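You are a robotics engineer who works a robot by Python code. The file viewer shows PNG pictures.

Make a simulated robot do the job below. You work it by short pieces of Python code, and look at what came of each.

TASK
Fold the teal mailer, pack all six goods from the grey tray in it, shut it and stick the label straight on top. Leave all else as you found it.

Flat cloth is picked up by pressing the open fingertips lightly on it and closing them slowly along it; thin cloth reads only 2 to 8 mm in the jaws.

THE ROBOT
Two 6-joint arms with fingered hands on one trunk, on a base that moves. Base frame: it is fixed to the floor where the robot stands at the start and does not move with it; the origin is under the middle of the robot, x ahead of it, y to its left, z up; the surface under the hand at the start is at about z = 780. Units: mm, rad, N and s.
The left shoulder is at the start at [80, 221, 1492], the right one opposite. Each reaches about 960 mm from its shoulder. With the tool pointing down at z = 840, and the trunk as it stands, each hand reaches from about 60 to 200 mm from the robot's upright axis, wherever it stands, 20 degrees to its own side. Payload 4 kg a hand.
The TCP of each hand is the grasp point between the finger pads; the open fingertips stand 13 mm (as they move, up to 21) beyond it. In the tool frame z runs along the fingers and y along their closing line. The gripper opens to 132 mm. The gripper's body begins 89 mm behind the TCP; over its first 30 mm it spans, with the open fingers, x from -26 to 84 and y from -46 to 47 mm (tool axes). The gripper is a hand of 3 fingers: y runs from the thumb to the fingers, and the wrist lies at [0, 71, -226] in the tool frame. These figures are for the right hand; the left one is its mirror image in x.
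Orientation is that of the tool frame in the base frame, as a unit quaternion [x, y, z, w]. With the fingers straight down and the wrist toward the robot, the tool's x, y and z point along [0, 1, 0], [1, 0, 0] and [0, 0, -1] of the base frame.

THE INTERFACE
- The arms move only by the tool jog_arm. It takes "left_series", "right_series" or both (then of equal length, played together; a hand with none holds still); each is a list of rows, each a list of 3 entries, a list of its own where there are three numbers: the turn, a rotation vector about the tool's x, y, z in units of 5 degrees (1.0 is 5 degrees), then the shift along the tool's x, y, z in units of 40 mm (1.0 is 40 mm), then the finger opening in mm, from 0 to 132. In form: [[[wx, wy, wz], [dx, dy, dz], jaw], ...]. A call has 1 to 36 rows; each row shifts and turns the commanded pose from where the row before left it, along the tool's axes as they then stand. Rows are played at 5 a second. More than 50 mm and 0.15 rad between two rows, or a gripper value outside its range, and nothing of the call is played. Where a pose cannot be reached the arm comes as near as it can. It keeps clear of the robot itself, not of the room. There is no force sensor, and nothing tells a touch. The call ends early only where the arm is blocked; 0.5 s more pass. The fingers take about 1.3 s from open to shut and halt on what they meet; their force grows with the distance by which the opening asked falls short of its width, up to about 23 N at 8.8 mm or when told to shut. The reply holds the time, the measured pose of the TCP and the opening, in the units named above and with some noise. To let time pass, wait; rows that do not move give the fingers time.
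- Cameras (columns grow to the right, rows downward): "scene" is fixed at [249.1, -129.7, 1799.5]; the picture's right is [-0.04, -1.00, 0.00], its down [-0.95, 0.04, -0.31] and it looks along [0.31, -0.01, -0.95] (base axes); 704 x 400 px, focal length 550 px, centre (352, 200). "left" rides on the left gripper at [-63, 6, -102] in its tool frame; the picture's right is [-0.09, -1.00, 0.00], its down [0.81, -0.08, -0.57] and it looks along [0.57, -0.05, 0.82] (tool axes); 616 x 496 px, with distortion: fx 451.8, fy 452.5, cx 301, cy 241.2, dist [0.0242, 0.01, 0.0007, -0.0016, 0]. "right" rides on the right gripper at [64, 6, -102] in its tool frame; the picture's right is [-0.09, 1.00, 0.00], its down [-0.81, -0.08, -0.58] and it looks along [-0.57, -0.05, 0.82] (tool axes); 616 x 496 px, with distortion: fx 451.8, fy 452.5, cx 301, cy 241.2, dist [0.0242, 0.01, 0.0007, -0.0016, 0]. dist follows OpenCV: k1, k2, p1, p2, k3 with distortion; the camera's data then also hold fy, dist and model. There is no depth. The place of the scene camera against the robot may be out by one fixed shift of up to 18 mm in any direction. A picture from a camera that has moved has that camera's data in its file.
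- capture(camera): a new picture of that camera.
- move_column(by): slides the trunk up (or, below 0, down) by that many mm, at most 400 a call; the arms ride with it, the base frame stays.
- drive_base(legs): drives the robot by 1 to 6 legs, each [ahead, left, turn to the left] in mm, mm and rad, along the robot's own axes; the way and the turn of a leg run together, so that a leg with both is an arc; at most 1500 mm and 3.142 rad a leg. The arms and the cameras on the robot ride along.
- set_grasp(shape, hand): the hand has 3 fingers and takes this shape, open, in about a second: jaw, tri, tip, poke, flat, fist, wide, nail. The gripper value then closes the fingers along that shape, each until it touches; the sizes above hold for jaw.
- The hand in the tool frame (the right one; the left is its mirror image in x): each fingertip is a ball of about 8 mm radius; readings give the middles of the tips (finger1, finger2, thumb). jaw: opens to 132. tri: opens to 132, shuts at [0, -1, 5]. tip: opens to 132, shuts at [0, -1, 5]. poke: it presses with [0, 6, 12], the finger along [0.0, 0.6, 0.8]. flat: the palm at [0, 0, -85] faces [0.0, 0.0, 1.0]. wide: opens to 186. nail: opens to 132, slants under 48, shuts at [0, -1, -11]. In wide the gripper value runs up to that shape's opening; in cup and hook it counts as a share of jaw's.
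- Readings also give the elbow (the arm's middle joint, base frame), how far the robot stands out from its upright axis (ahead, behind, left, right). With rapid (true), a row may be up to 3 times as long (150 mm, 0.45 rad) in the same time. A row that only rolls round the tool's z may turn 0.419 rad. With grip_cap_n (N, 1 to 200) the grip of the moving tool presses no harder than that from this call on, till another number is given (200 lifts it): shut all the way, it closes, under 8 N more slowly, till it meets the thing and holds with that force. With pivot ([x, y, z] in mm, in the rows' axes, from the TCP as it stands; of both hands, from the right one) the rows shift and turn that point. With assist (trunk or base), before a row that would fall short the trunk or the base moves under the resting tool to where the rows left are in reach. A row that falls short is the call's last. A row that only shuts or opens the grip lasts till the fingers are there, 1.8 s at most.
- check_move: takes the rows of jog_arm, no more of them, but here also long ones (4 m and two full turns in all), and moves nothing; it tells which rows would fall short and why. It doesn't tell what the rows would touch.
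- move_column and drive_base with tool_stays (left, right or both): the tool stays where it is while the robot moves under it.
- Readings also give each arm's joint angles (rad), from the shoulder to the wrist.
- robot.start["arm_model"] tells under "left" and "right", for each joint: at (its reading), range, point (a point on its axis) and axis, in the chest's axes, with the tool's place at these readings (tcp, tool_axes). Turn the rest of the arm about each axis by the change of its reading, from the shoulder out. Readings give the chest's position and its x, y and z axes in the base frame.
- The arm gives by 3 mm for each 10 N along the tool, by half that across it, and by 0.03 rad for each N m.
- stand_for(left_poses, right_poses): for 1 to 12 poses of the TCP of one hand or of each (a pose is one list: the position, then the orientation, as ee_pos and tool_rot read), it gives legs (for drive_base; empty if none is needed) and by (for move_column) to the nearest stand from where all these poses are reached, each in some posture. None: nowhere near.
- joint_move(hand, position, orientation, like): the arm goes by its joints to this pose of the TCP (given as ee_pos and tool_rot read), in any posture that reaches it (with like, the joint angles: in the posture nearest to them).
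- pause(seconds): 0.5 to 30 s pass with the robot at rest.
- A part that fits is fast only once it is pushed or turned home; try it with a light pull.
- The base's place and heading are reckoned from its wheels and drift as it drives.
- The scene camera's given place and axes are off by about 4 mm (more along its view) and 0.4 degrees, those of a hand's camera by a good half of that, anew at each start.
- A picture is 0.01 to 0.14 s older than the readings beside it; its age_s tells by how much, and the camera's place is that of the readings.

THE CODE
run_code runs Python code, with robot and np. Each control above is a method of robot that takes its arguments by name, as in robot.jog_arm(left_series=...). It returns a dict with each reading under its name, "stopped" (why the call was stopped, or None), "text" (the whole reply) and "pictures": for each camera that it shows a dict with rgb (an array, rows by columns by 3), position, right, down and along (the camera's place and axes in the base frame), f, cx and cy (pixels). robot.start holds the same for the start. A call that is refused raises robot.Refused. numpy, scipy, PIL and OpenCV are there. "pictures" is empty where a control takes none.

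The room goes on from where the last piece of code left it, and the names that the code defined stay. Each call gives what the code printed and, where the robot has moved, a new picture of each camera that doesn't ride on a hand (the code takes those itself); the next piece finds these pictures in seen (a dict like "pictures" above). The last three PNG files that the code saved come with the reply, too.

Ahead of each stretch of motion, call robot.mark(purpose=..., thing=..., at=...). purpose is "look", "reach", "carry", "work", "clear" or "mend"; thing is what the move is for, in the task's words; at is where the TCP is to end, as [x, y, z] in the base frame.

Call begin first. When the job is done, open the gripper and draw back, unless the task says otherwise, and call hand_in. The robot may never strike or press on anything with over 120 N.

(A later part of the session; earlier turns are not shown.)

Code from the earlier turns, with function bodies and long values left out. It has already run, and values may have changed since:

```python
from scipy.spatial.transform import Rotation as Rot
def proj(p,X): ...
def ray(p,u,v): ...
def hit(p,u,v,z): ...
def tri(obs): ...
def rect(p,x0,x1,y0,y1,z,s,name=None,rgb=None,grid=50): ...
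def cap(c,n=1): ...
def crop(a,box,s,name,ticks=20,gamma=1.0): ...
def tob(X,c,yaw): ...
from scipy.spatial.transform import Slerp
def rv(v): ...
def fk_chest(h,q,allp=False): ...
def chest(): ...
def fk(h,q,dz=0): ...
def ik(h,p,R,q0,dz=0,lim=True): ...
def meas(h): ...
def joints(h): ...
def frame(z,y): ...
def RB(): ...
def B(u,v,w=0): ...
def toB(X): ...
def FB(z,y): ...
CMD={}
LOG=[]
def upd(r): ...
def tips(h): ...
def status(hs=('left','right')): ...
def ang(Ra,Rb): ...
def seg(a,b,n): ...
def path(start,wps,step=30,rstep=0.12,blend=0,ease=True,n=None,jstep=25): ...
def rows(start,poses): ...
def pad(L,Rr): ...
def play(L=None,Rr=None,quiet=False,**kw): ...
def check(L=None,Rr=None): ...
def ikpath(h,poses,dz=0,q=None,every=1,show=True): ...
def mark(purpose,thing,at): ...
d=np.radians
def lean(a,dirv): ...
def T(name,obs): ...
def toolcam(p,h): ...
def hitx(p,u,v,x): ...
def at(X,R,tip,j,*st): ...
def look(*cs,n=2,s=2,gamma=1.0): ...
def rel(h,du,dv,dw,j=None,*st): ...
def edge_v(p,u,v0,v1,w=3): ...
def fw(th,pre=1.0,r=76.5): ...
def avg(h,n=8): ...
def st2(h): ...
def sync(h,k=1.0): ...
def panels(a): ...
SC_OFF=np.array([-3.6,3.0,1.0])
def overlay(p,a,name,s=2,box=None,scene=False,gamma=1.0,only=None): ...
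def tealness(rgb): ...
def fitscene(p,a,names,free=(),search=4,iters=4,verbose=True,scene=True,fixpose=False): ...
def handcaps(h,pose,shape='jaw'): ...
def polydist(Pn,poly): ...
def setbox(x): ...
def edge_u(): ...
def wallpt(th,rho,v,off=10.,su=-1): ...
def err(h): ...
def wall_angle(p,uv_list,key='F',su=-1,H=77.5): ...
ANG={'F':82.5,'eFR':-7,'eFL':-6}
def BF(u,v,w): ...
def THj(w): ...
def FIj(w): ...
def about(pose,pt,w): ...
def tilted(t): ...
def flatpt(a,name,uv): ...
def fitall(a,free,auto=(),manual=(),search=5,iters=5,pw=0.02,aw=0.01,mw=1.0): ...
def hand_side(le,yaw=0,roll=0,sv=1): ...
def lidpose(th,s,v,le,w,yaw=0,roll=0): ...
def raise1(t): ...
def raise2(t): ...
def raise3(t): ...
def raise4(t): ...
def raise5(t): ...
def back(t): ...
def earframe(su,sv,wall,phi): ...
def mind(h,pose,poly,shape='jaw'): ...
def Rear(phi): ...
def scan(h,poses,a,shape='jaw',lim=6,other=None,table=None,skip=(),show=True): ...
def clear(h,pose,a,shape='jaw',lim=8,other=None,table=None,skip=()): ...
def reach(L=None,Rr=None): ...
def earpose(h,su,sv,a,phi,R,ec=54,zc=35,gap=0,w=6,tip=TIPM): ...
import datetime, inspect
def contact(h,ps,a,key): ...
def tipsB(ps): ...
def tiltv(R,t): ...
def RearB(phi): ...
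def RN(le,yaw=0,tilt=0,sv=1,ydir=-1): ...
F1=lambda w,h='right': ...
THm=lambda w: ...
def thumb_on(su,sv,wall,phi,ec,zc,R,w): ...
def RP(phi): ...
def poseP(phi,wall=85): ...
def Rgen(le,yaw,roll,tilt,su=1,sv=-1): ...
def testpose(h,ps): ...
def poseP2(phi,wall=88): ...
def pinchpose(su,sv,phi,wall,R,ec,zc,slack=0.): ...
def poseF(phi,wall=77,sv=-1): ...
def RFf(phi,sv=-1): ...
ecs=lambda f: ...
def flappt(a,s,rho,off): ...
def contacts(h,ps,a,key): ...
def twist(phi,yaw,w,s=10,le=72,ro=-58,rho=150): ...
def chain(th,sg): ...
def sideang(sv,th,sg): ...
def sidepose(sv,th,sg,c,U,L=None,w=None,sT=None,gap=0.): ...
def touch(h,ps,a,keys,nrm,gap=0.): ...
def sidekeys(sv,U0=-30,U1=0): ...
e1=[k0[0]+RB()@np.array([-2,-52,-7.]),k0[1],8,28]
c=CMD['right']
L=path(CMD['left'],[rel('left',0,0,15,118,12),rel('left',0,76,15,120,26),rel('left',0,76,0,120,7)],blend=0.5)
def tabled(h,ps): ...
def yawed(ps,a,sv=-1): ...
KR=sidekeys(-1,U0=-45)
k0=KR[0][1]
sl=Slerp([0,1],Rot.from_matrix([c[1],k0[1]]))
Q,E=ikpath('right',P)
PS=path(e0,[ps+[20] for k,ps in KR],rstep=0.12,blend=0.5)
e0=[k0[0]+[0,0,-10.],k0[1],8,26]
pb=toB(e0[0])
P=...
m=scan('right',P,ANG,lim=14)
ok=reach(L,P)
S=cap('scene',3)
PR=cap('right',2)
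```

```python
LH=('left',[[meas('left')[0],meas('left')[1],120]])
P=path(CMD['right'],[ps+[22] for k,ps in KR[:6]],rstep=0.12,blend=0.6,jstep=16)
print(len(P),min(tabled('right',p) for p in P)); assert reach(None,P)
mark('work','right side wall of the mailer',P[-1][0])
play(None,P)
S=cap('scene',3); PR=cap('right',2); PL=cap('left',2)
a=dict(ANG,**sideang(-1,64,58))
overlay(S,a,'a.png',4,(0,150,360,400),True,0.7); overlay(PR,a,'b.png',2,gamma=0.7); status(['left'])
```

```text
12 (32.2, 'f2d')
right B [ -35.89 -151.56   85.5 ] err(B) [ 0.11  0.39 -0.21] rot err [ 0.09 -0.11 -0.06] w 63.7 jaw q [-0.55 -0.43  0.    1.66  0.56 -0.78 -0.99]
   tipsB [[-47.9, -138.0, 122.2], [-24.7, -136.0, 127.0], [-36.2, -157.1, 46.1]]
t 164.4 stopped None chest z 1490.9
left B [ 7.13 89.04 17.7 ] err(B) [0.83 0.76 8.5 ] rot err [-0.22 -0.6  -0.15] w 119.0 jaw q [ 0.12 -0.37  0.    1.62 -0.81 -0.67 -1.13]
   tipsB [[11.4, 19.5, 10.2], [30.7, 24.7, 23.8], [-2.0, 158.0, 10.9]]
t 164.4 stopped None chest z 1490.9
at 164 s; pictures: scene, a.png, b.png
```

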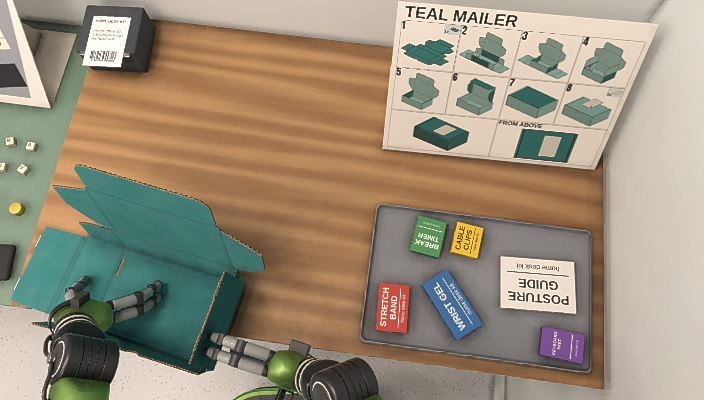

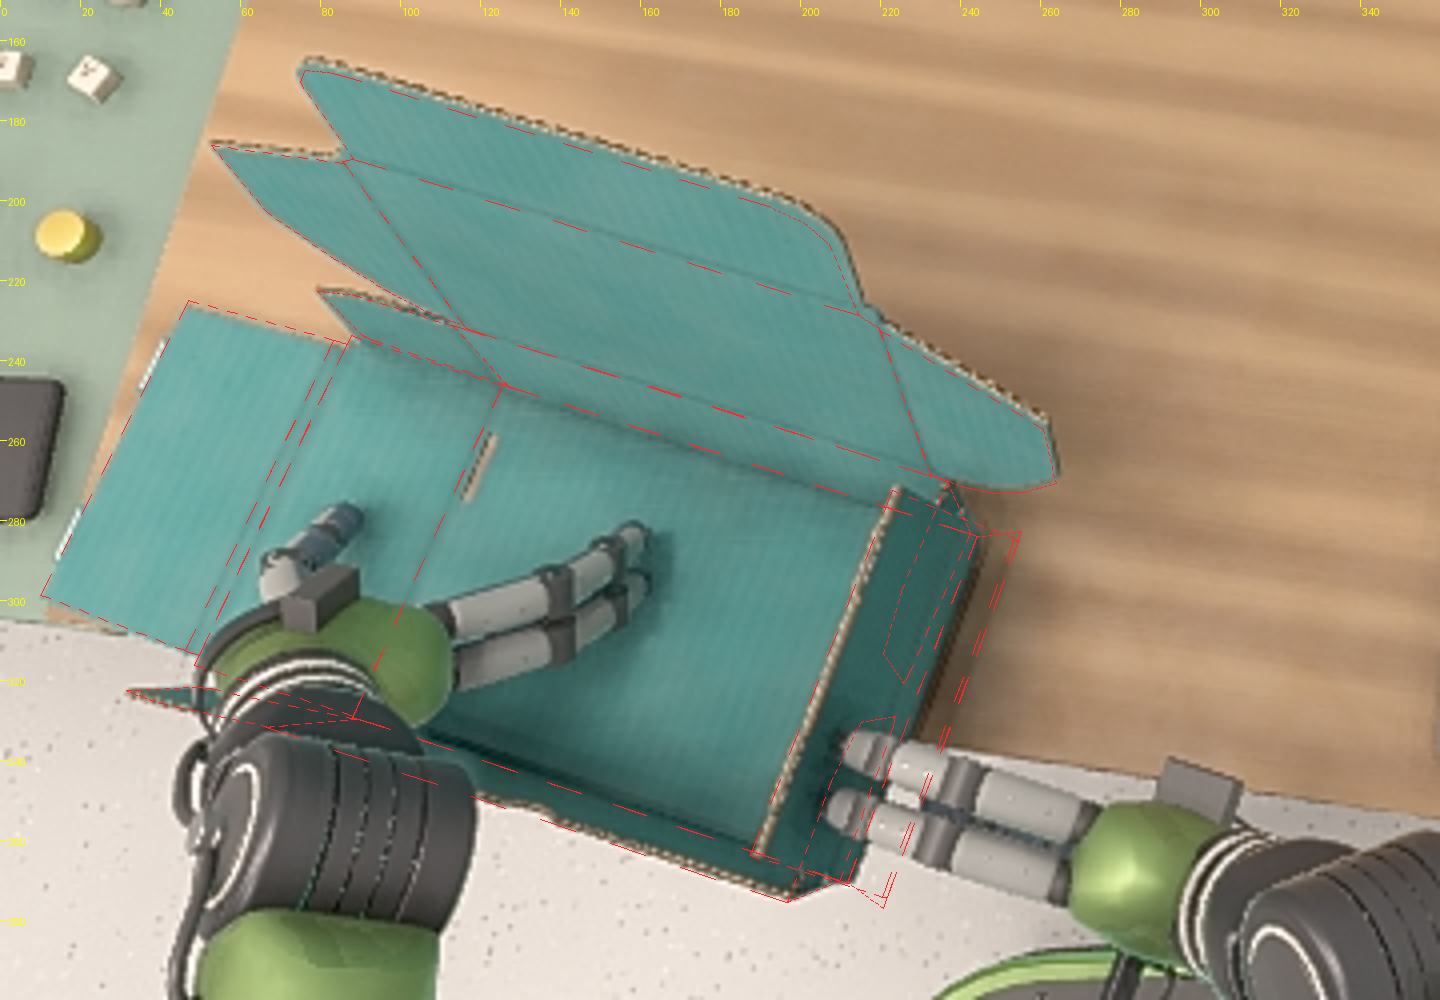

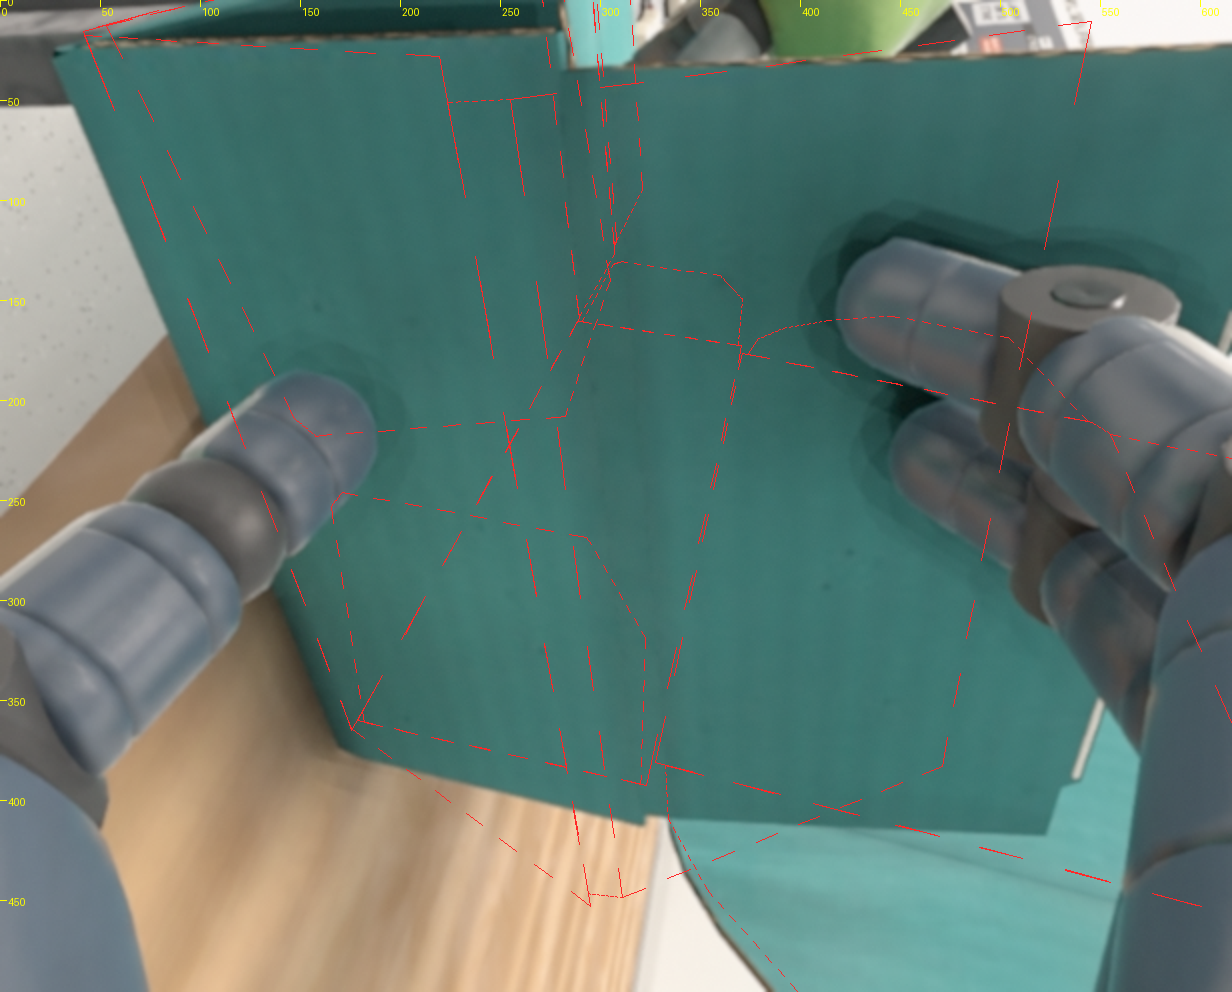

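```python
man=[(S,True,'iR',(73.5,-281),(224.3,271.3)),(S,True,'iR',(-73.5,-281),(189,363.5)),(PR,False,'sR',(-81,-199),(279,19)),(PR,False,'sR',(81,-199),(322,412)),(PR,False,'iR',(-76.5,-206),(322,33)),(PR,False,'iR',(73.5,-281),(523,417))]
x,aa=fitall(dict(ANG,sR=77,rR=15,iR=15),['sR','rR','iR'],manual=man,pw=30,mw=1.5)
overlay(PR,aa,'b.png',2,gamma=0.7,only=['sR','rR','iR'])
print(contacts('right',[*meas('right'),63.7],aa,'iR'),contacts('right',[*meas('right'),63.7],aa,'sR'))
```

```text
fit [393.  199.5 -19.7] {'sR': 80.6, 'rR': 13.4, 'iR': 4.5} n 0 rms 1.14 manual [ 1.1  0.9 -0.   2.1 -0.1 -5.  -0.2 -1.2 -6.  -3.  -2.6 -6.3]
{'f1d': 1.4, 'f2d': 1.4} {}
at 164 s; pictures: b.png
```

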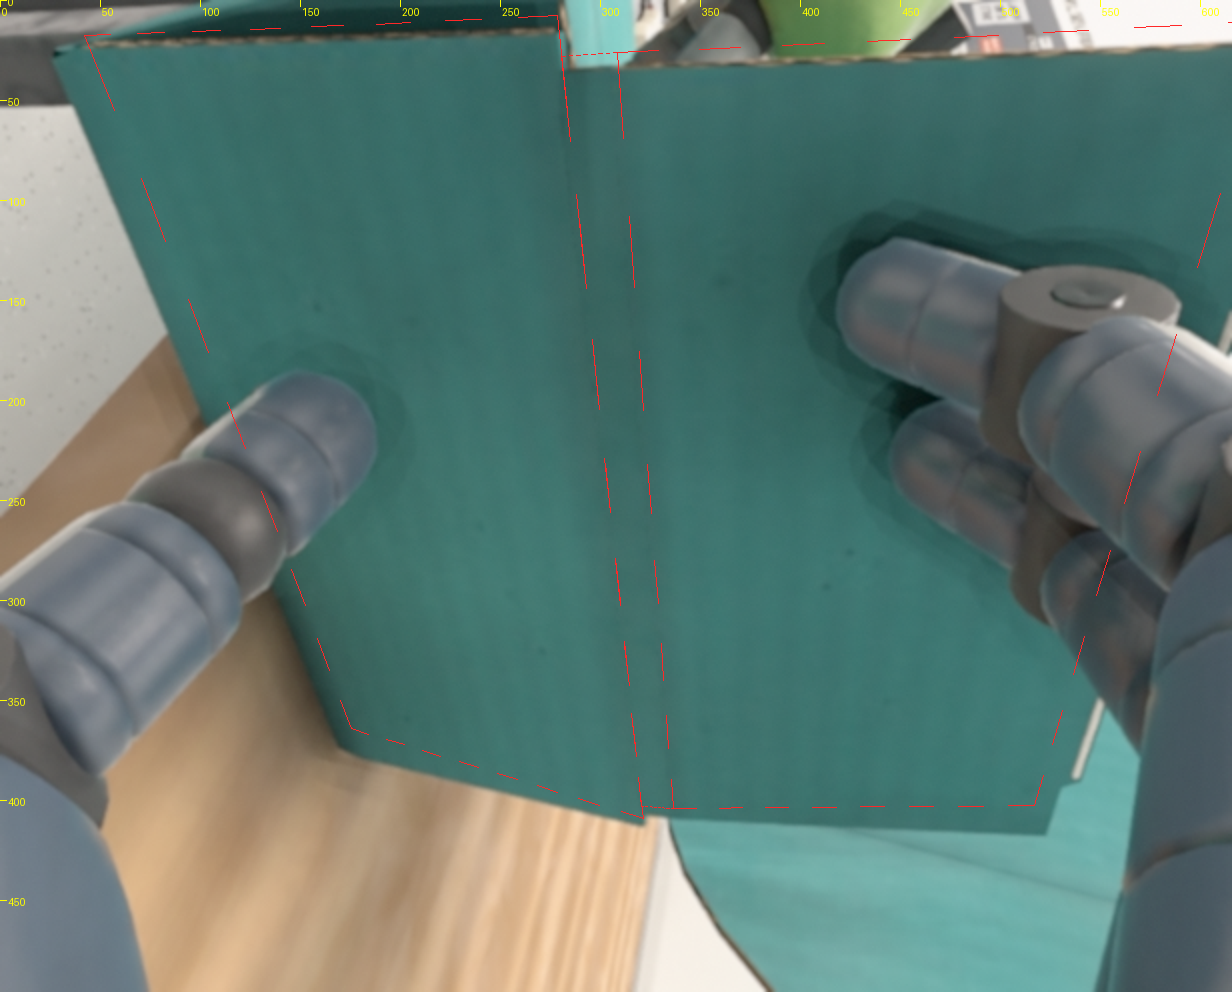

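```python
P=path(CMD['right'],[ps+[18] for k,ps in KR[6:10]],rstep=0.11,blend=0.6,jstep=12)
m=scan('right',P,ANG,lim=12,other=LH,skip=('iR','sR','rR')); print(len(P)); assert reach(None,P) and m>3
mark('work','right side wall of the mailer',P[-1][0])
play(None,P)
S=cap('scene',3); PR=cap('right',2); PL=cap('left',2)
a=dict(ANG,**sideang(-1,88,135))
overlay(S,a,'a.png',5,(100,200,330,400),True,0.7); overlay(PR,a,'b.png',2,gamma=0.7); crop(PL,(0,0,616,496),1.5,'c.png',50,0.7); status(['left'])
```

```text
right near: [(7.6, 10, 'thd', 'eFR'), (9.0, 10, 'thd', 'eBR')]
11
right B [   0.91 -102.85   66.5 ] err(B) [ 0.91  2.16 12.15] rot err [ 2.21 -0.81  0.06] w 51.8 jaw q [-0.85  0.1   0.    1.46 -0.14 -1.87 -0.39]
   tipsB [[-10.9, -66.5, 74.7], [12.4, -67.5, 74.5], [1.0, -130.6, 52.9]]
t 167.3 stopped None chest z 1492.4
left B [ 7.02 88.15 18.8 ] err(B) [ 0.72 -0.13  9.6 ] rot err [ 0.01 -0.62 -0.06] w 119.7 jaw q [ 0.11 -0.37  0.    1.62 -0.82 -0.68 -1.11]
   tipsB [[11.4, 19.2, 10.6], [30.7, 23.8, 24.7], [-1.2, 154.7, 12.1]]
t 167.3 stopped None chest z 1492.4
at 167 s; pictures: scene, a.png, b.png, c.png
```

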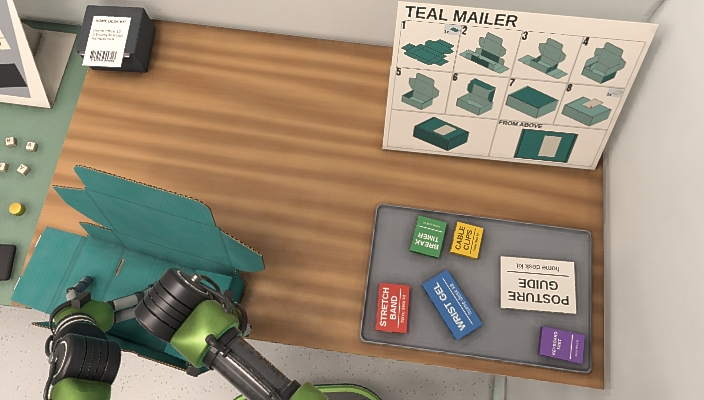

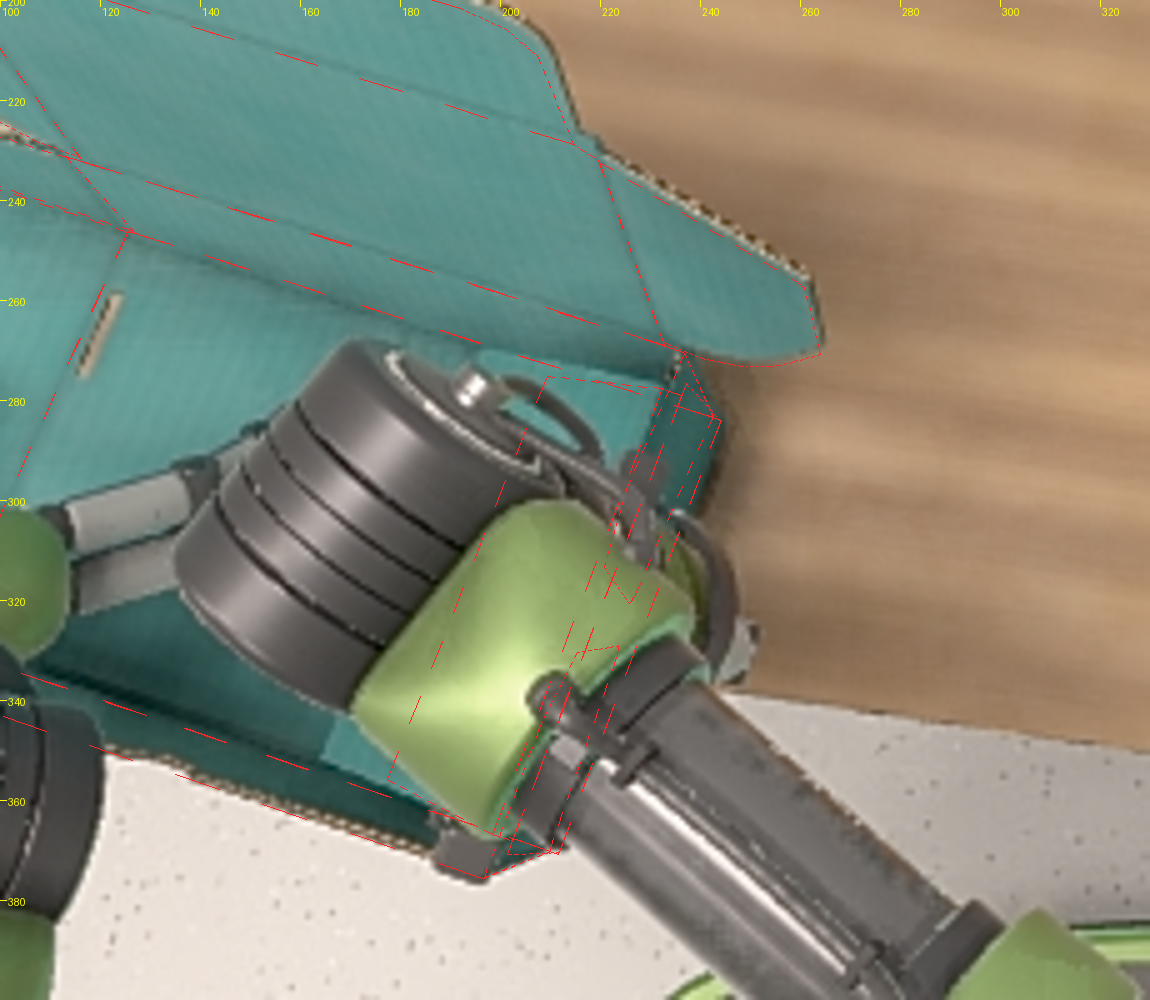

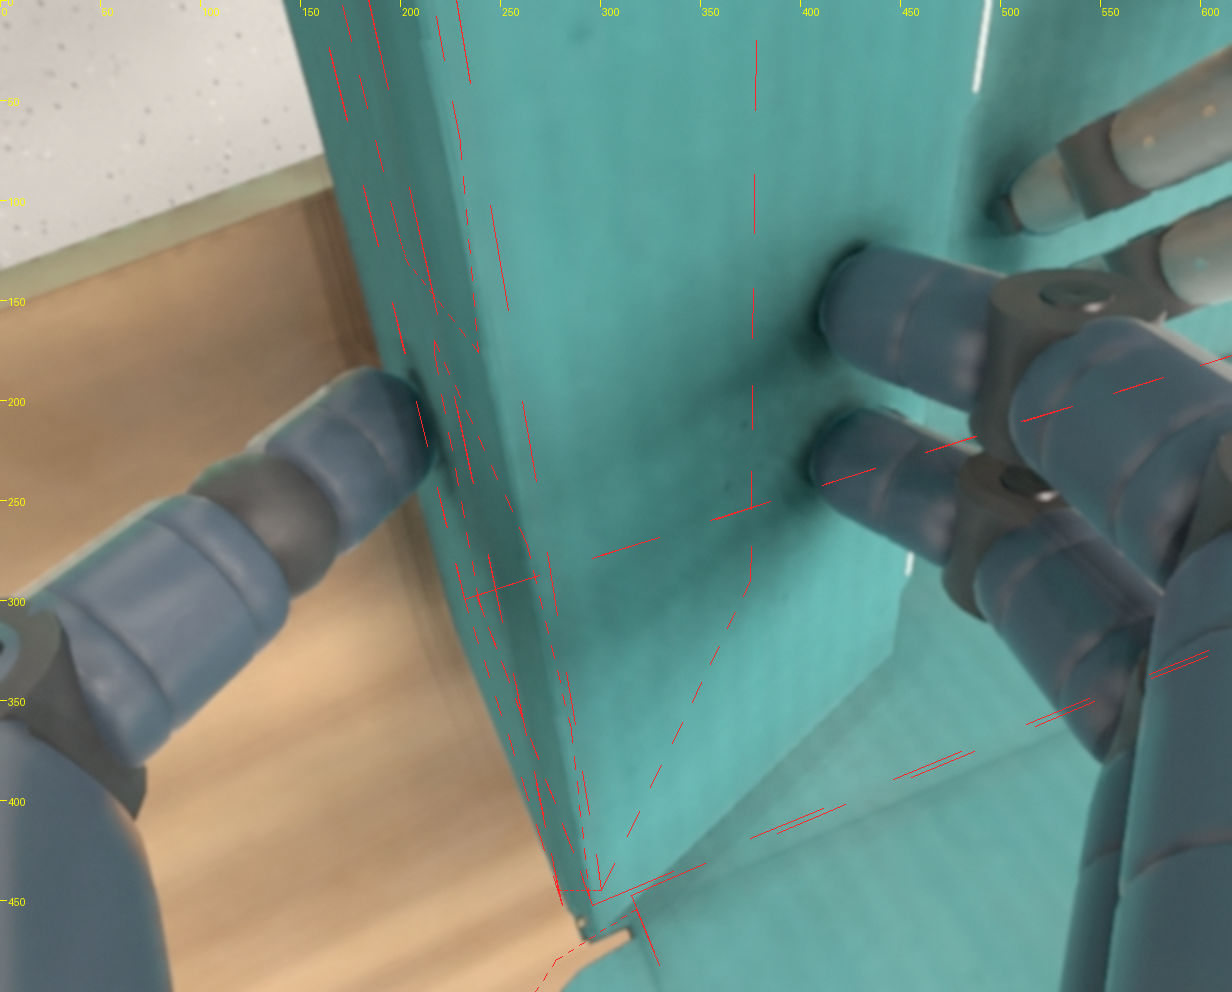

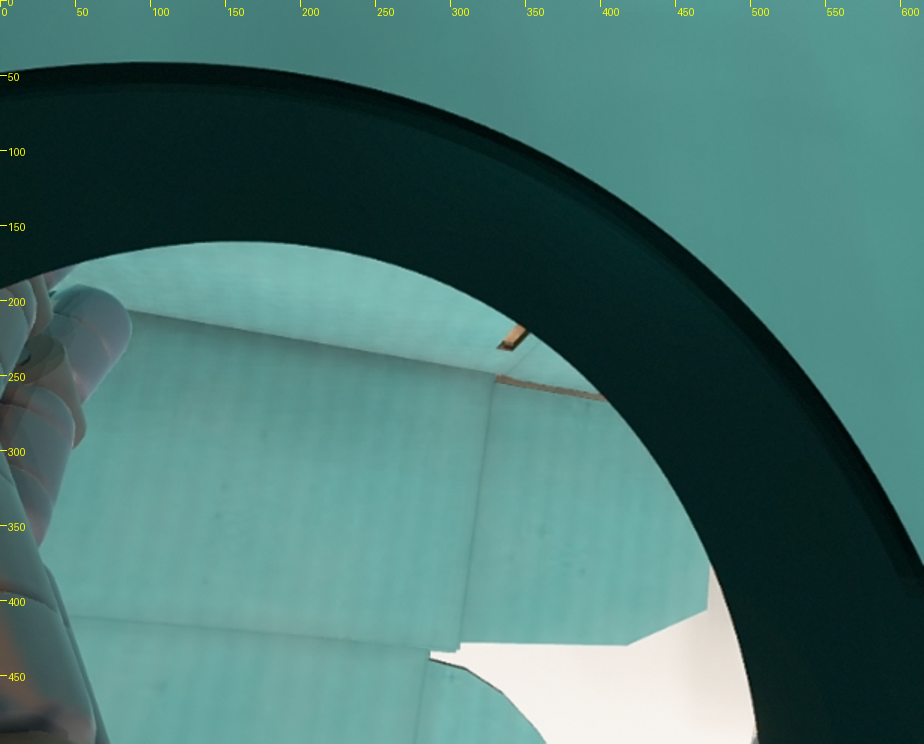

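```python
print(LOG[-1][:1500])
S=cap('scene',6); PR=cap('right',5)
crop(PR,(230,376,370,496),8,'a.png',10,0.6); crop(S,(205,255,255,305),18,'b.png',5,0.6); crop(S,(150,335,225,385),14,'c.png',5,0.6)
```

```text
t: 167.3
left_ee_pos: [429.4, 280.7, 798.8]
left_tool_rot: [0.949, -0.08, 0.303, 0.049]
left_width: 119.7
left_shape: jaw
left_fingertips: [[-12.1, 68.3, 5.2], [12.2, 67.5, 5.2], [0.0, -67.2, 4.6]]
left_joint angles: [0.108, -0.37, 0.0, 1.618, -0.822, -0.681, -1.11]
left_elbow: [-18.7, 208.3, 1128.5]
right_ee_pos: [359.1, 103.0, 846.5]
right_tool_rot: [0.167, 0.969, 0.178, 0.038]
right_width: 51.8
right_shape: jaw
right_fingertips: [[11.7, 37.0, 5.2], [-11.6, 35.8, 5.3], [0.1, -30.8, 2.8]]
right_joint angles: [-0.852, 0.099, 0.0, 1.463, -0.138, -1.869, -0.393]
right_elbow: [127.7, -164.0, 1121.8]
right joints allow a turn about the tool's z of: [3.316, -2.443]
trunk travel left (down, up): [-744.0, 96.0]
robot x, y, heading: [2.0, -1.9, -0.002]
stands out: [458.0, 290.0, 363.0, 324.0]
chest position: [-3.0, -2.3, 1492.4]
chest axes: [[1.0, 0.0, 0.0025], [0.0, 1.0, 0.0011], [-0.0025, -0.0011, 1.0]]
at 167 s; pictures: a.png, b.png, c.png
```

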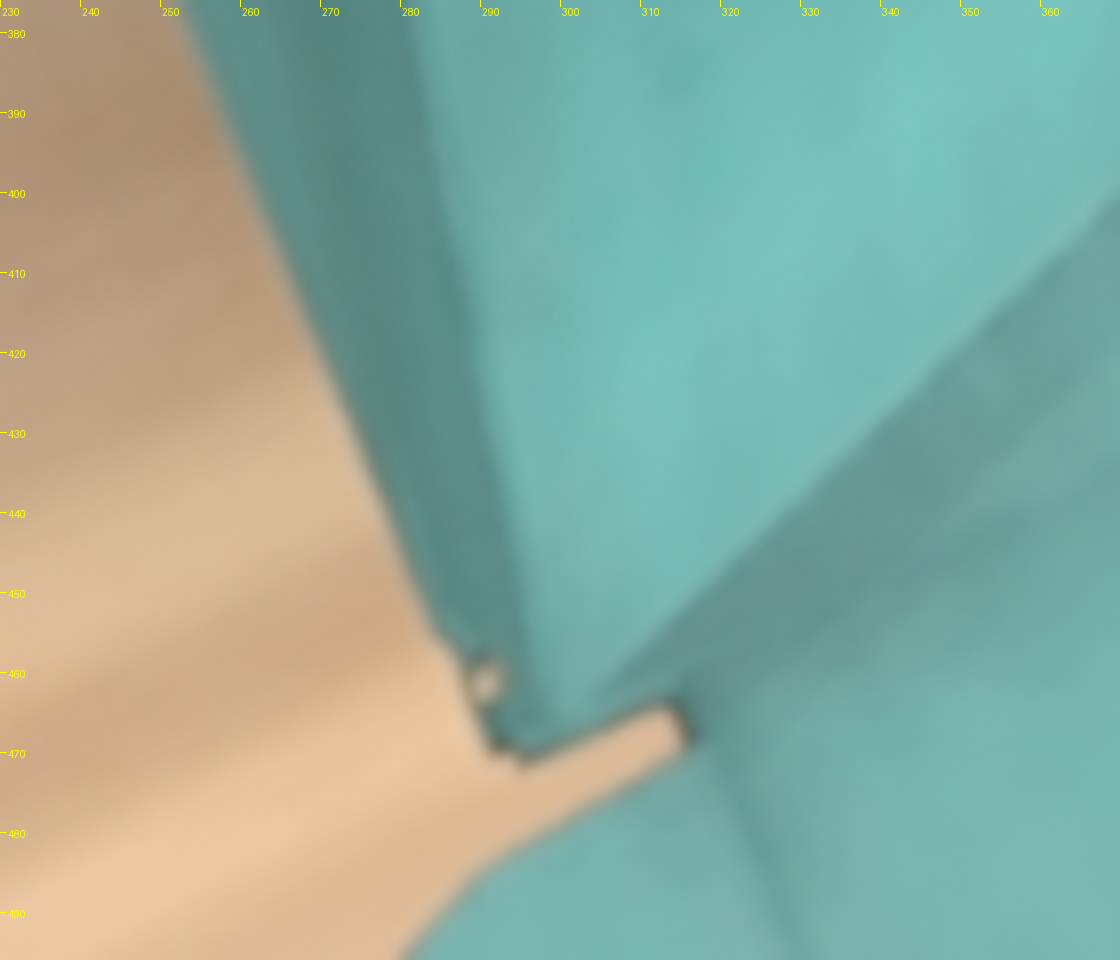

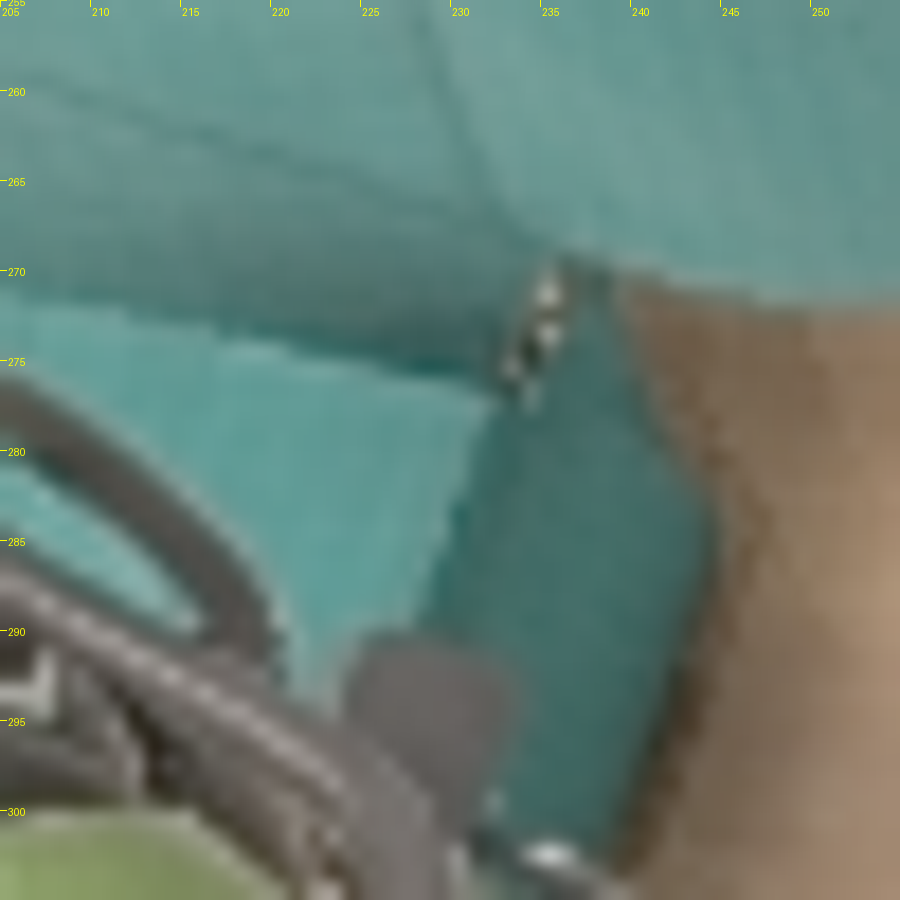

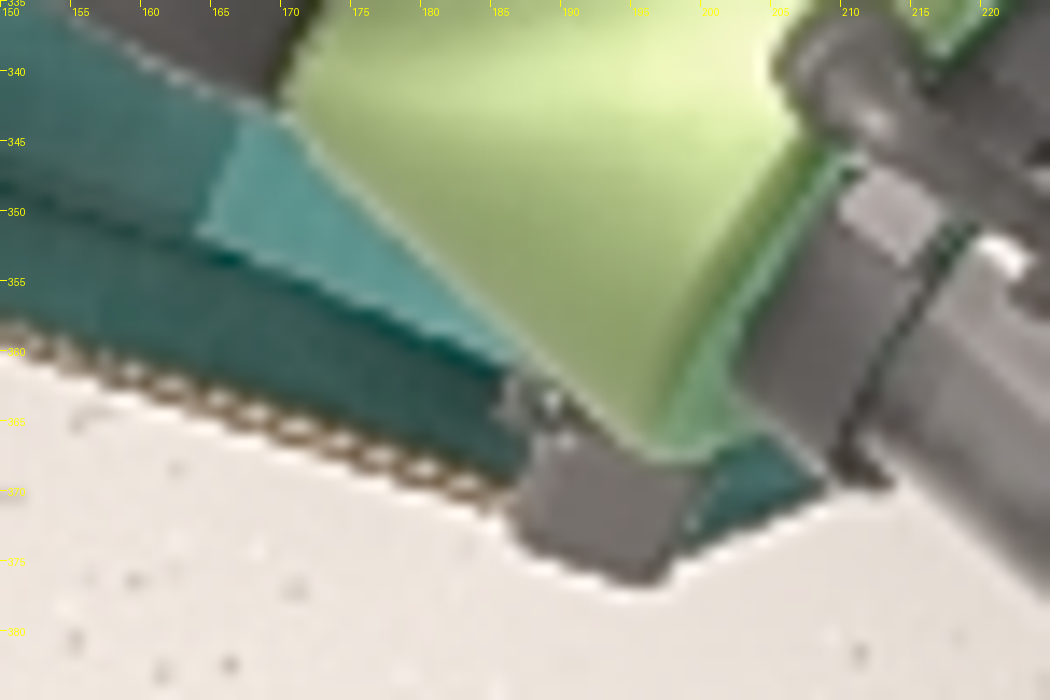

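```python
Xb=T('free back corner',[(PR,446,326),(S,196-0.0,270)])
S_=dict(S); S_['position']=S['position']-SC_OFF
Xb=T('free back corner (corrected)',[(PR,446,326),(S_,196,270)])
Xk=T('light/dark back end',[(PR,299,466),(S_,232.2,277)])
print('front corner at w 55..62',[toB(hit(S_,164,351.5,780+w)) for w in (52,58,64)])
def vw(p,u,v):
    o=toB(p['position']); r=RB().T@ray(p,u,v); return o,r
def line_vw(p,px1,px2):
    """a line along u seen in the picture: its sight line in the (v,w) plane"""
    out=[]
    for px in (px1,px2):
        o,r=vw(p,*px); out.append(round(float(np.degrees(np.arctan2(r[1],-r[2]))),2))
    return np.round(o,1),out
print('light/dark',line_vw(PR,(210,0),(297,460))); print('free edge',line_vw(PR,(481,90),(447,320))); print('wall foot',line_vw(PR,(141,0),(278,435))); print('tab',line_vw(PR,(496,0),(457,283)))
crop(PR,(120,0,300,130),7,'a.png',10,0.6)
g=PR['rgb'].mean(2)
for row in (5,60,120,400): print(row,np.round(g[row,(np.arange(150,240,3) if row<200 else np.arange(250,310,2))]).astype(int))
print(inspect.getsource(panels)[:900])
```

```text
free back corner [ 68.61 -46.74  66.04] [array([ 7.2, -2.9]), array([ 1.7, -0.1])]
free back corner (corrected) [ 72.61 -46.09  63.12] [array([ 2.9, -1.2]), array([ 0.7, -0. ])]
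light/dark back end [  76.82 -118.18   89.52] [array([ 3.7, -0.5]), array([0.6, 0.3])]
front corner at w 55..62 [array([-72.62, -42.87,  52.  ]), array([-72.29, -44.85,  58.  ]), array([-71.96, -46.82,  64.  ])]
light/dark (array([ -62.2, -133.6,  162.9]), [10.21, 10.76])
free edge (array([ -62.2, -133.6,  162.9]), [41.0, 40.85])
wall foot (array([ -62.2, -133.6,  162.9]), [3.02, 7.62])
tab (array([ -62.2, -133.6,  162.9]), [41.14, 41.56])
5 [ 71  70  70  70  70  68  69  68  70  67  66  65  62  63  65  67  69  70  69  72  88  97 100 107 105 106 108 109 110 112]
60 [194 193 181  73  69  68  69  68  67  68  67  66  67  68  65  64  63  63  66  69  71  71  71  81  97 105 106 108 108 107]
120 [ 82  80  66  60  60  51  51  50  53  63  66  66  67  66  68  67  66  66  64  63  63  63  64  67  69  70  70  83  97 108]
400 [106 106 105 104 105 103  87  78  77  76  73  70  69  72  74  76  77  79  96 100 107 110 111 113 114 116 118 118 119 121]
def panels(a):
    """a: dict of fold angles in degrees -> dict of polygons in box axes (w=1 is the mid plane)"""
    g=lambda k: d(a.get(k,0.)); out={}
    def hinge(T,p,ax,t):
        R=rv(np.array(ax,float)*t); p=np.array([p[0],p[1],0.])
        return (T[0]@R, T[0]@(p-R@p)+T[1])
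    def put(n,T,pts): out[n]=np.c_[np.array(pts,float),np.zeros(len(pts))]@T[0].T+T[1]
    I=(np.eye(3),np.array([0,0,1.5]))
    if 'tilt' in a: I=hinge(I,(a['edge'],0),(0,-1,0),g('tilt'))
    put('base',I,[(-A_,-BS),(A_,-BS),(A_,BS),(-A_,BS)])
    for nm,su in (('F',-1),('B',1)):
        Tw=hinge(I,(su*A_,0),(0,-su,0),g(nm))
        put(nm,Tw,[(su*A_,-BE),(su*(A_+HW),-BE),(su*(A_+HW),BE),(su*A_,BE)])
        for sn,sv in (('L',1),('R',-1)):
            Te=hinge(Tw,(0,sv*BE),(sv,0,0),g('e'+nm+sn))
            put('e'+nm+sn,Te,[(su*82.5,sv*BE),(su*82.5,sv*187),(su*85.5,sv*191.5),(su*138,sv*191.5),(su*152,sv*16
at 167 s; pictures: a.png
```

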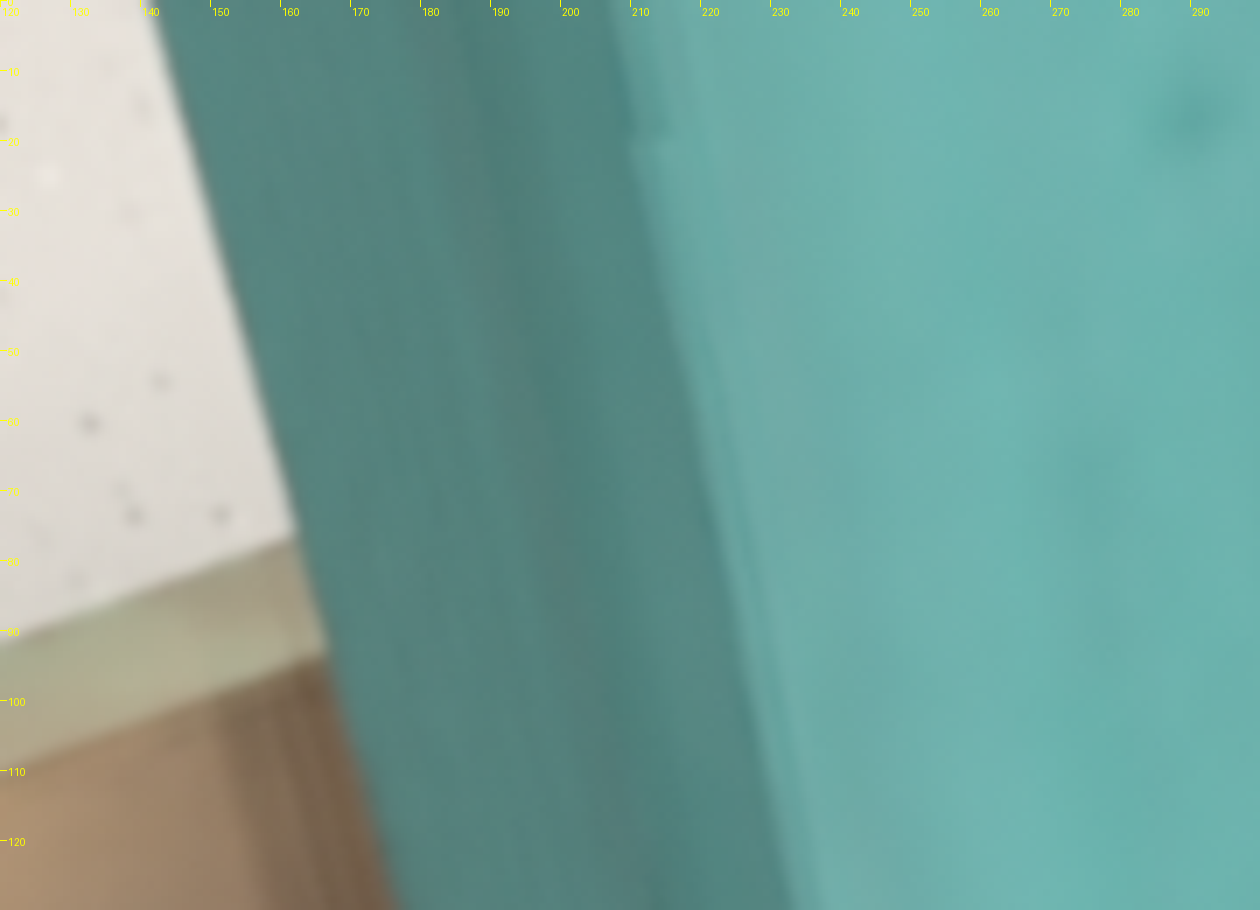

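```python
ANG.update(sR=90,rR=20,iR=89)
_hc=handcaps
def handcaps(h,pose,shape='jaw'):
    if pose[2]<=132: return _hc(h,pose,shape)
    p,R,w=pose[:3]; C=[c for c in _hc(h,[p,R,132],shape) if c[0] in('body','neck','wrist','cam','stalk')]; I=lambda v:np.interp(w,[132,186],v)
    f=[(w/2+8,I([5,-13])),(I([69,91]),I([-12,-28])),(I([54,66]),I([-44,-54])),(22,-88)]; t=[(-w/2-9,I([4.5,-13])),(I([-69,-92]),I([-13,-29])),(I([-55,-67]),I([-44,-55])),(-22,-90)]
    for nm,ch,x in (('f1',f,12),('f2',f,-12),('th',t,0)):
        rr=[9,10,12] if nm=='th' else [8.3,10,12]
        for i in range(3): C.append((nm+'dmp'[i],toB(p+R@np.r_[x,ch[i]]),toB(p+R@np.r_[x,ch[i+1]]),rr[i]))
    return C
RH=('right',[[meas('right')[0],meas('right')[1],50]])
for ydir,nm in ((-1,'natural'),(1,'camera on top')):
  for le in (45,58,70):
    R=RN(le,0,0,sv=1*-1,ydir=ydir); q=joints('left'); out=[]
    for v,w_,j in [(235,75,186),(170,50,186),(165,52,130),(125,36,40),(80,36,78)]:
        q,e=ik('left',B(-2,v,w_),R,q); out.append((round(e,1),np.round(q[[0,1,3,4,5,6]],2).tolist()))
    print(nm,le,np.round(RB().T@R[:,2],2),out[0],out[2],out[4])
```

```text
natural 45 [-0.   -0.71 -0.71] (np.float64(0.7), [0.78, 0.74, 0.21, -2.18, 1.43, -1.22]) (np.float64(16.1), [0.72, 0.74, 0.03, -2.12, 1.35, -1.31]) (np.float64(39.2), [0.62, 0.65, 0.03, -2.04, 1.33, -1.33])
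natural 58 [-0.   -0.85 -0.53] (np.float64(31.9), [0.8, 0.73, 0.21, -2.13, 1.48, -1.14]) (np.float64(13.3), [0.75, 0.65, 0.21, -2.09, 1.47, -1.16]) (np.float64(7.8), [0.65, 0.64, 0.03, -2.0, 1.4, -1.27])
natural 70 [ 0.   -0.94 -0.34] (np.float64(60.0), [0.83, 0.71, 0.21, -2.08, 1.53, -1.06]) (np.float64(41.8), [0.77, 0.63, 0.21, -2.04, 1.52, -1.08]) (np.float64(19.0), [0.68, 0.54, 0.21, -1.97, 1.5, -1.11])
camera on top 45 [-0.   -0.71 -0.71] (np.float64(38.0), [0.57, 0.81, 0.21, -0.18, -1.87, -1.14]) (np.float64(20.8), [0.49, 0.74, 0.21, -0.12, -1.87, -1.09]) (np.float64(0.1), [0.38, 0.66, 0.21, -0.02, -1.88, -1.02])
camera on top 58 [-0.   -0.85 -0.53] (np.float64(67.8), [0.6, 0.8, 0.21, -0.13, -1.92, -1.24]) (np.float64(50.0), [0.53, 0.73, 0.21, -0.07, -1.92, -1.19]) (np.float64(28.5), [0.43, 0.65, 0.21, 0.03, -1.92, -1.13])
camera on top 70 [ 0.   -0.94 -0.34] (np.float64(96.0), [0.63, 0.79, 0.21, -0.09, -1.97, -1.31]) (np.float64(77.9), [0.56, 0.72, 0.21, -0.02, -1.96, -1.27]) (np.float64(55.8), [0.46, 0.64, 0.21, 0.07, -1.96, -1.22])
at 167 s; pictures: none, as the robot has not moved
```

```python
for dz in (-60,-100,-150):
  print('dz',dz)
  for ydir,nm in ((-1,'natural'),(1,'camera on top')):
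    for le in (40,52):
      R=RN(le,0,0,sv=-1,ydir=ydir); out=[]; q=joints('left')
      for v,w_,j in [(215,95,186),(168,50,186),(125,36,40),(80,36,78)]:
        q,e=ik('left',B(-2,v,w_),R,q if q[3]>0.3 else np.r_[q[:3],1.0,q[4:]],dz); out.append((round(float(e),1),np.round(q[[0,1,3,4,5,6]],2).tolist()))
      print('  ',nm,le,out[0],out[1],out[3])
  q=joints('right')
  for k,ps in KR[8::3]:
    q,e=ik('right',ps[0],ps[1],q,dz); print('   right',k,round(e,1),np.round(q,2))
```

```text
dz -60
   natural 40 (0.0, [0.75, 0.36, 1.18, -2.21, 1.69, -0.78]) (0.0, [0.7, 0.26, 1.19, -2.21, 1.61, -0.83]) (0.0, [0.59, 0.05, 1.42, -2.2, 1.53, -0.75])
   natural 52 (0.0, [0.78, 0.49, 0.86, -2.12, 1.73, -0.8]) (0.0, [0.74, 0.39, 0.89, -2.12, 1.66, -0.84]) (0.0, [0.64, 0.15, 1.18, -2.09, 1.6, -0.74])
   camera on top 40 (9.6, [0.53, 0.97, 0.03, -0.2, -1.97, -1.13]) (12.9, [0.48, 0.79, 0.23, -0.15, -2.01, -1.09]) (35.4, [0.35, 0.81, 0.03, -0.05, -1.92, -1.0])
   camera on top 52 (16.6, [0.57, 0.95, 0.05, -0.15, -2.01, -1.23]) (13.3, [0.52, 0.81, 0.16, -0.1, -2.01, -1.19]) (10.3, [0.4, 0.8, 0.03, 0.0, -1.95, -1.11])
   right (88, 112) 0.0 [-0.82  0.04  0.    1.7  -0.09 -1.95 -0.43]
   right (89, 172) 19.8 [-0.86  0.15  0.    1.45 -0.19 -2.01 -0.42]
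dz -100
   natural 40 (0.0, [0.75, 0.35, 1.31, -2.2, 1.77, -0.68]) (0.0, [0.7, 0.24, 1.34, -2.2, 1.68, -0.72]) (0.0, [0.59, 0.03, 1.55, -2.2, 1.6, -0.65])
   natural 52 (0.0, [0.78, 0.45, 1.05, -2.1, 1.81, -0.67]) (0.0, [0.74, 0.34, 1.08, -2.1, 1.73, -0.71]) (0.0, [0.64, 0.12, 1.35, -2.08, 1.67, -0.63])
   camera on top 40 (27.5, [0.53, 1.01, 0.03, -0.21, -2.01, -1.18]) (26.7, [0.48, 0.93, 0.03, -0.16, -2.0, -1.1]) (52.7, [0.35, 0.85, 0.03, -0.06, -2.01, -1.03])
   camera on top 52 (25.2, [0.57, 0.99, 0.03, -0.16, -2.01, -1.3]) (7.4, [0.52, 0.91, 0.03, -0.11, -2.01, -1.21]) (30.7, [0.4, 0.83, 0.03, -0.01, -2.01, -1.16])
   right (88, 112) 9.0 [-0.81  0.02  0.    1.81 -0.09 -2.01 -0.45]
   right (89, 172) 41.9 [-0.86  0.09  0.    1.61 -0.2  -2.01 -0.45]
dz -150
   natural 40 (0.0, [0.75, 0.36, 1.44, -2.17, 1.85, -0.56]) (0.0, [0.7, 0.23, 1.49, -2.19, 1.77, -0.6]) (0.0, [0.59, 0.03, 1.7, -2.19, 1.68, -0.53])
   natural 52 (0.0, [0.78, 0.44, 1.22, -2.06, 1.88, -0.53]) (0.0, [0.73, 0.32, 1.27, -2.07, 1.81, -0.57]) (0.0, [0.64, 0.1, 1.52, -2.06, 1.74, -0.5])
   camera on top 40 (60.2, [0.54, 1.05, 0.03, -0.22, -2.01, -1.27]) (54.2, [0.48, 0.97, 0.03, -0.17, -2.01, -1.18]) (82.7, [0.36, 0.89, 0.03, -0.07, -2.01, -1.11])
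   camera on top 52 (57.8, [0.57, 1.04, 0.03, -0.17, -2.01, -1.38]) (44.4, [0.52, 0.95, 0.03, -0.12, -2.01, -1.3]) (67.5, [0.41, 0.87, 0.03, -0.02, -2.01, -1.24])
   right (88, 112) 32.3 [-0.81 -0.02  0.    1.96 -0.09 -2.01 -0.46]
   right (89, 172) 66.8 [-0.85  0.02  0.    1.79 -0.21 -2.01 -0.49]
at 167 s; pictures: none, as the robot has not moved
```

```python
RL=RN(48,0,0,sv=-1,ydir=-1)
c=CMD['left']; sl=Slerp([0,1],Rot.from_matrix([c[1],RL])); print(np.degrees(ang(c[1],RL)))
preL=[B(-3,222,52),RL,110]
L=path(c,[rel('left',0,0,14,116,10),[B(8,105,52),c[1],100,24],[B(2,175,78),sl(0.45).as_matrix(),80,30],preL],rstep=0.135,blend=0.8)
Q,E=ikpath('left',L); print(np.round(Q[::2],2))
rr=CMD['right']; Rr=path(rr,[[B(0.3,-104,62.5),rr[1],48,3]],jstep=4)
m=scan('left',L[2:],ANG,lim=14,other=RH); print(len(L),len(Rr),reach(L,Rr))
```

```text
99.7511494846961
left ik err max 201.0 at 16 min [ 0.11 -0.37  0.    1.33 -0.82 -1.27 -3.  ] max [ 0.66  0.19  0.    1.72  0.59 -0.53 -1.11] end [ 0.56  0.19  0.    1.33  0.43 -1.27 -3.  ]
[[ 0.11 -0.35  0.    1.59 -0.82 -0.68 -1.11]
 [ 0.16 -0.37  0.    1.69 -0.72 -0.71 -1.26]
 [ 0.41 -0.34  0.    1.71 -0.18 -0.53 -2.  ]
 [ 0.62 -0.24  0.    1.65  0.5  -0.64 -2.86]
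 [ 0.66 -0.12  0.    1.61  0.56 -0.87 -3.  ]
 [ 0.63 -0.02  0.    1.55  0.51 -1.02 -3.  ]
 [ 0.6   0.06  0.    1.47  0.47 -1.12 -3.  ]
 [ 0.58  0.14  0.    1.39  0.45 -1.21 -3.  ]
 [ 0.56  0.19  0.    1.33  0.43 -1.27 -3.  ]]
left near: [(2.6, 0, 'cam', 'F')]
left hand would fall short: row 8, 9, 10, 11, 12, 13, 14, 15, 16, 17 (row 8: joint 6 at its end (1 is at the shoulder); short by 6.0 mm and 0.07 rad; the last pose is in reach with the trunk moved by -100.0 mm; with assist the robot looks for a place from which the rows are in reach)
17 4 False
at 167 s; pictures: scene
```

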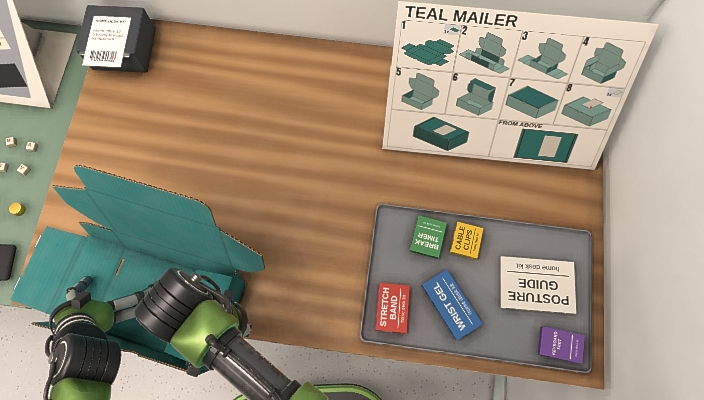

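```python
def jpath(h,qa,qb,n,pa=None,pb=None,ja=0,jb=0,bump=None,dz=0):
    """poses along a joint interpolation; the TCP positions may be steered by bump(s)"""
    out=[]
    for s in np.arange(1,n+1)/n:
        q=qa+(qb-qa)*s; p,R,_=fk(h,q,dz); out.append([p,R,ja+(jb-ja)*s,q])
    return out
qg=np.array([0.7,0.3,0,1.2,-2.2,1.6,-0.85])
for le in (40,48):
    for X in [(-3,222,60),(-3,175,25),(-3,80,35)]:
        q,e=ik('left',B(*X),RN(le,0,0,sv=-1),qg); print(le,X,round(e,1),np.round(q,2))
qa,e=ik('left',B(8,110,75),c[1],joints('left')); qb,e=ik('left',B(-3,222,75),RN(45,0,0,sv=-1),qg)
J=jpath('left',qa,qb,16,ja=80,jb=100)
for p in J: print(np.round(toB(p[0])),np.round(RB().T@p[1][:,2],2),np.round(RB().T@p[1][:,1],2),np.round(p[3],2))
```

```text
40 (-3, 222, 60) 0.0 [ 0.76  0.51  0.    0.64 -2.22  1.47 -1.1 ]
40 (-3, 175, 25) 0.0 [ 0.71  0.41  0.    0.69 -2.2   1.41 -1.11]
40 (-3, 80, 35) 0.0 [ 0.59  0.1   0.    1.16 -2.18  1.41 -0.91]
48 (-3, 222, 60) 8.7 [ 0.78  0.71  0.    0.21 -2.16  1.42 -1.22]
48 (-3, 175, 25) 5.8 [ 0.73  0.64  0.    0.21 -2.13  1.36 -1.26]
48 (-3, 80, 35) 0.0 [ 0.62  0.2   0.    0.97 -2.12  1.47 -0.93]
[ 34. 141.  78.] [ 0.61  0.11 -0.78] [ 0.11 -0.99 -0.06] [ 0.23 -0.32  0.    1.72 -0.74 -0.62 -1.37]
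[ 59. 167.  83.] [ 0.65  0.15 -0.74] [ 0.04 -0.99 -0.16] [ 0.27 -0.26  0.    1.64 -0.83 -0.48 -1.35]
[ 82. 188.  87.] [ 0.68  0.16 -0.71] [-0.03 -0.97 -0.25] [ 0.3  -0.2   0.    1.55 -0.93 -0.34 -1.33]
[103. 205.  90.] [ 0.71  0.15 -0.69] [-0.12 -0.94 -0.32] [ 0.34 -0.14  0.    1.47 -1.03 -0.2  -1.31]
[122. 218.  91.] [ 0.73  0.12 -0.67] [-0.21 -0.9  -0.39] [ 0.37 -0.08  0.    1.39 -1.12 -0.05 -1.29]
[138. 227.  90.] [ 0.74  0.08 -0.67] [-0.31 -0.85 -0.43] [ 0.41 -0.02  0.    1.31 -1.22  0.09 -1.28]
[150. 233.  87.] [ 0.74  0.02 -0.68] [-0.41 -0.79 -0.46] [ 0.45  0.04  0.    1.23 -1.32  0.23 -1.26]
[157. 236.  82.] [ 0.72 -0.05 -0.69] [-0.51 -0.72 -0.47] [ 0.48  0.1   0.    1.15 -1.41  0.37 -1.24]
[158. 237.  75.] [ 0.68 -0.13 -0.72] [-0.61 -0.65 -0.46] [ 0.52  0.16  0.    1.07 -1.51  0.51 -1.22]
[154. 236.  67.] [ 0.63 -0.22 -0.74] [-0.7  -0.56 -0.43] [ 0.55  0.22  0.    0.99 -1.61  0.65 -1.2 ]
[143. 234.  60.] [ 0.56 -0.3  -0.77] [-0.79 -0.48 -0.39] [ 0.59  0.29  0.    0.91 -1.7   0.8  -1.18]
[125. 231.  55.] [ 0.48 -0.39 -0.79] [-0.86 -0.39 -0.33] [ 0.63  0.35  0.    0.83 -1.8   0.94 -1.17]
[101. 228.  53.] [ 0.37 -0.48 -0.79] [-0.92 -0.3  -0.25] [ 0.66  0.41  0.    0.75 -1.9   1.08 -1.15]
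[ 71. 225.  54.] [ 0.26 -0.56 -0.79] [-0.96 -0.2  -0.17] [ 0.7   0.47  0.    0.67 -1.99  1.22 -1.13]
[ 36. 223.  62.] [ 0.13 -0.64 -0.76] [-0.99 -0.1  -0.09] [ 0.73  0.53  0.    0.59 -2.09  1.36 -1.11]
[ -3. 222.  75.] [-0.   -0.71 -0.71] [-1. -0.  0.] [ 0.77  0.59  0.    0.51 -2.19  1.5  -1.09]
at 167 s; pictures: none, as the robot has not moved
```

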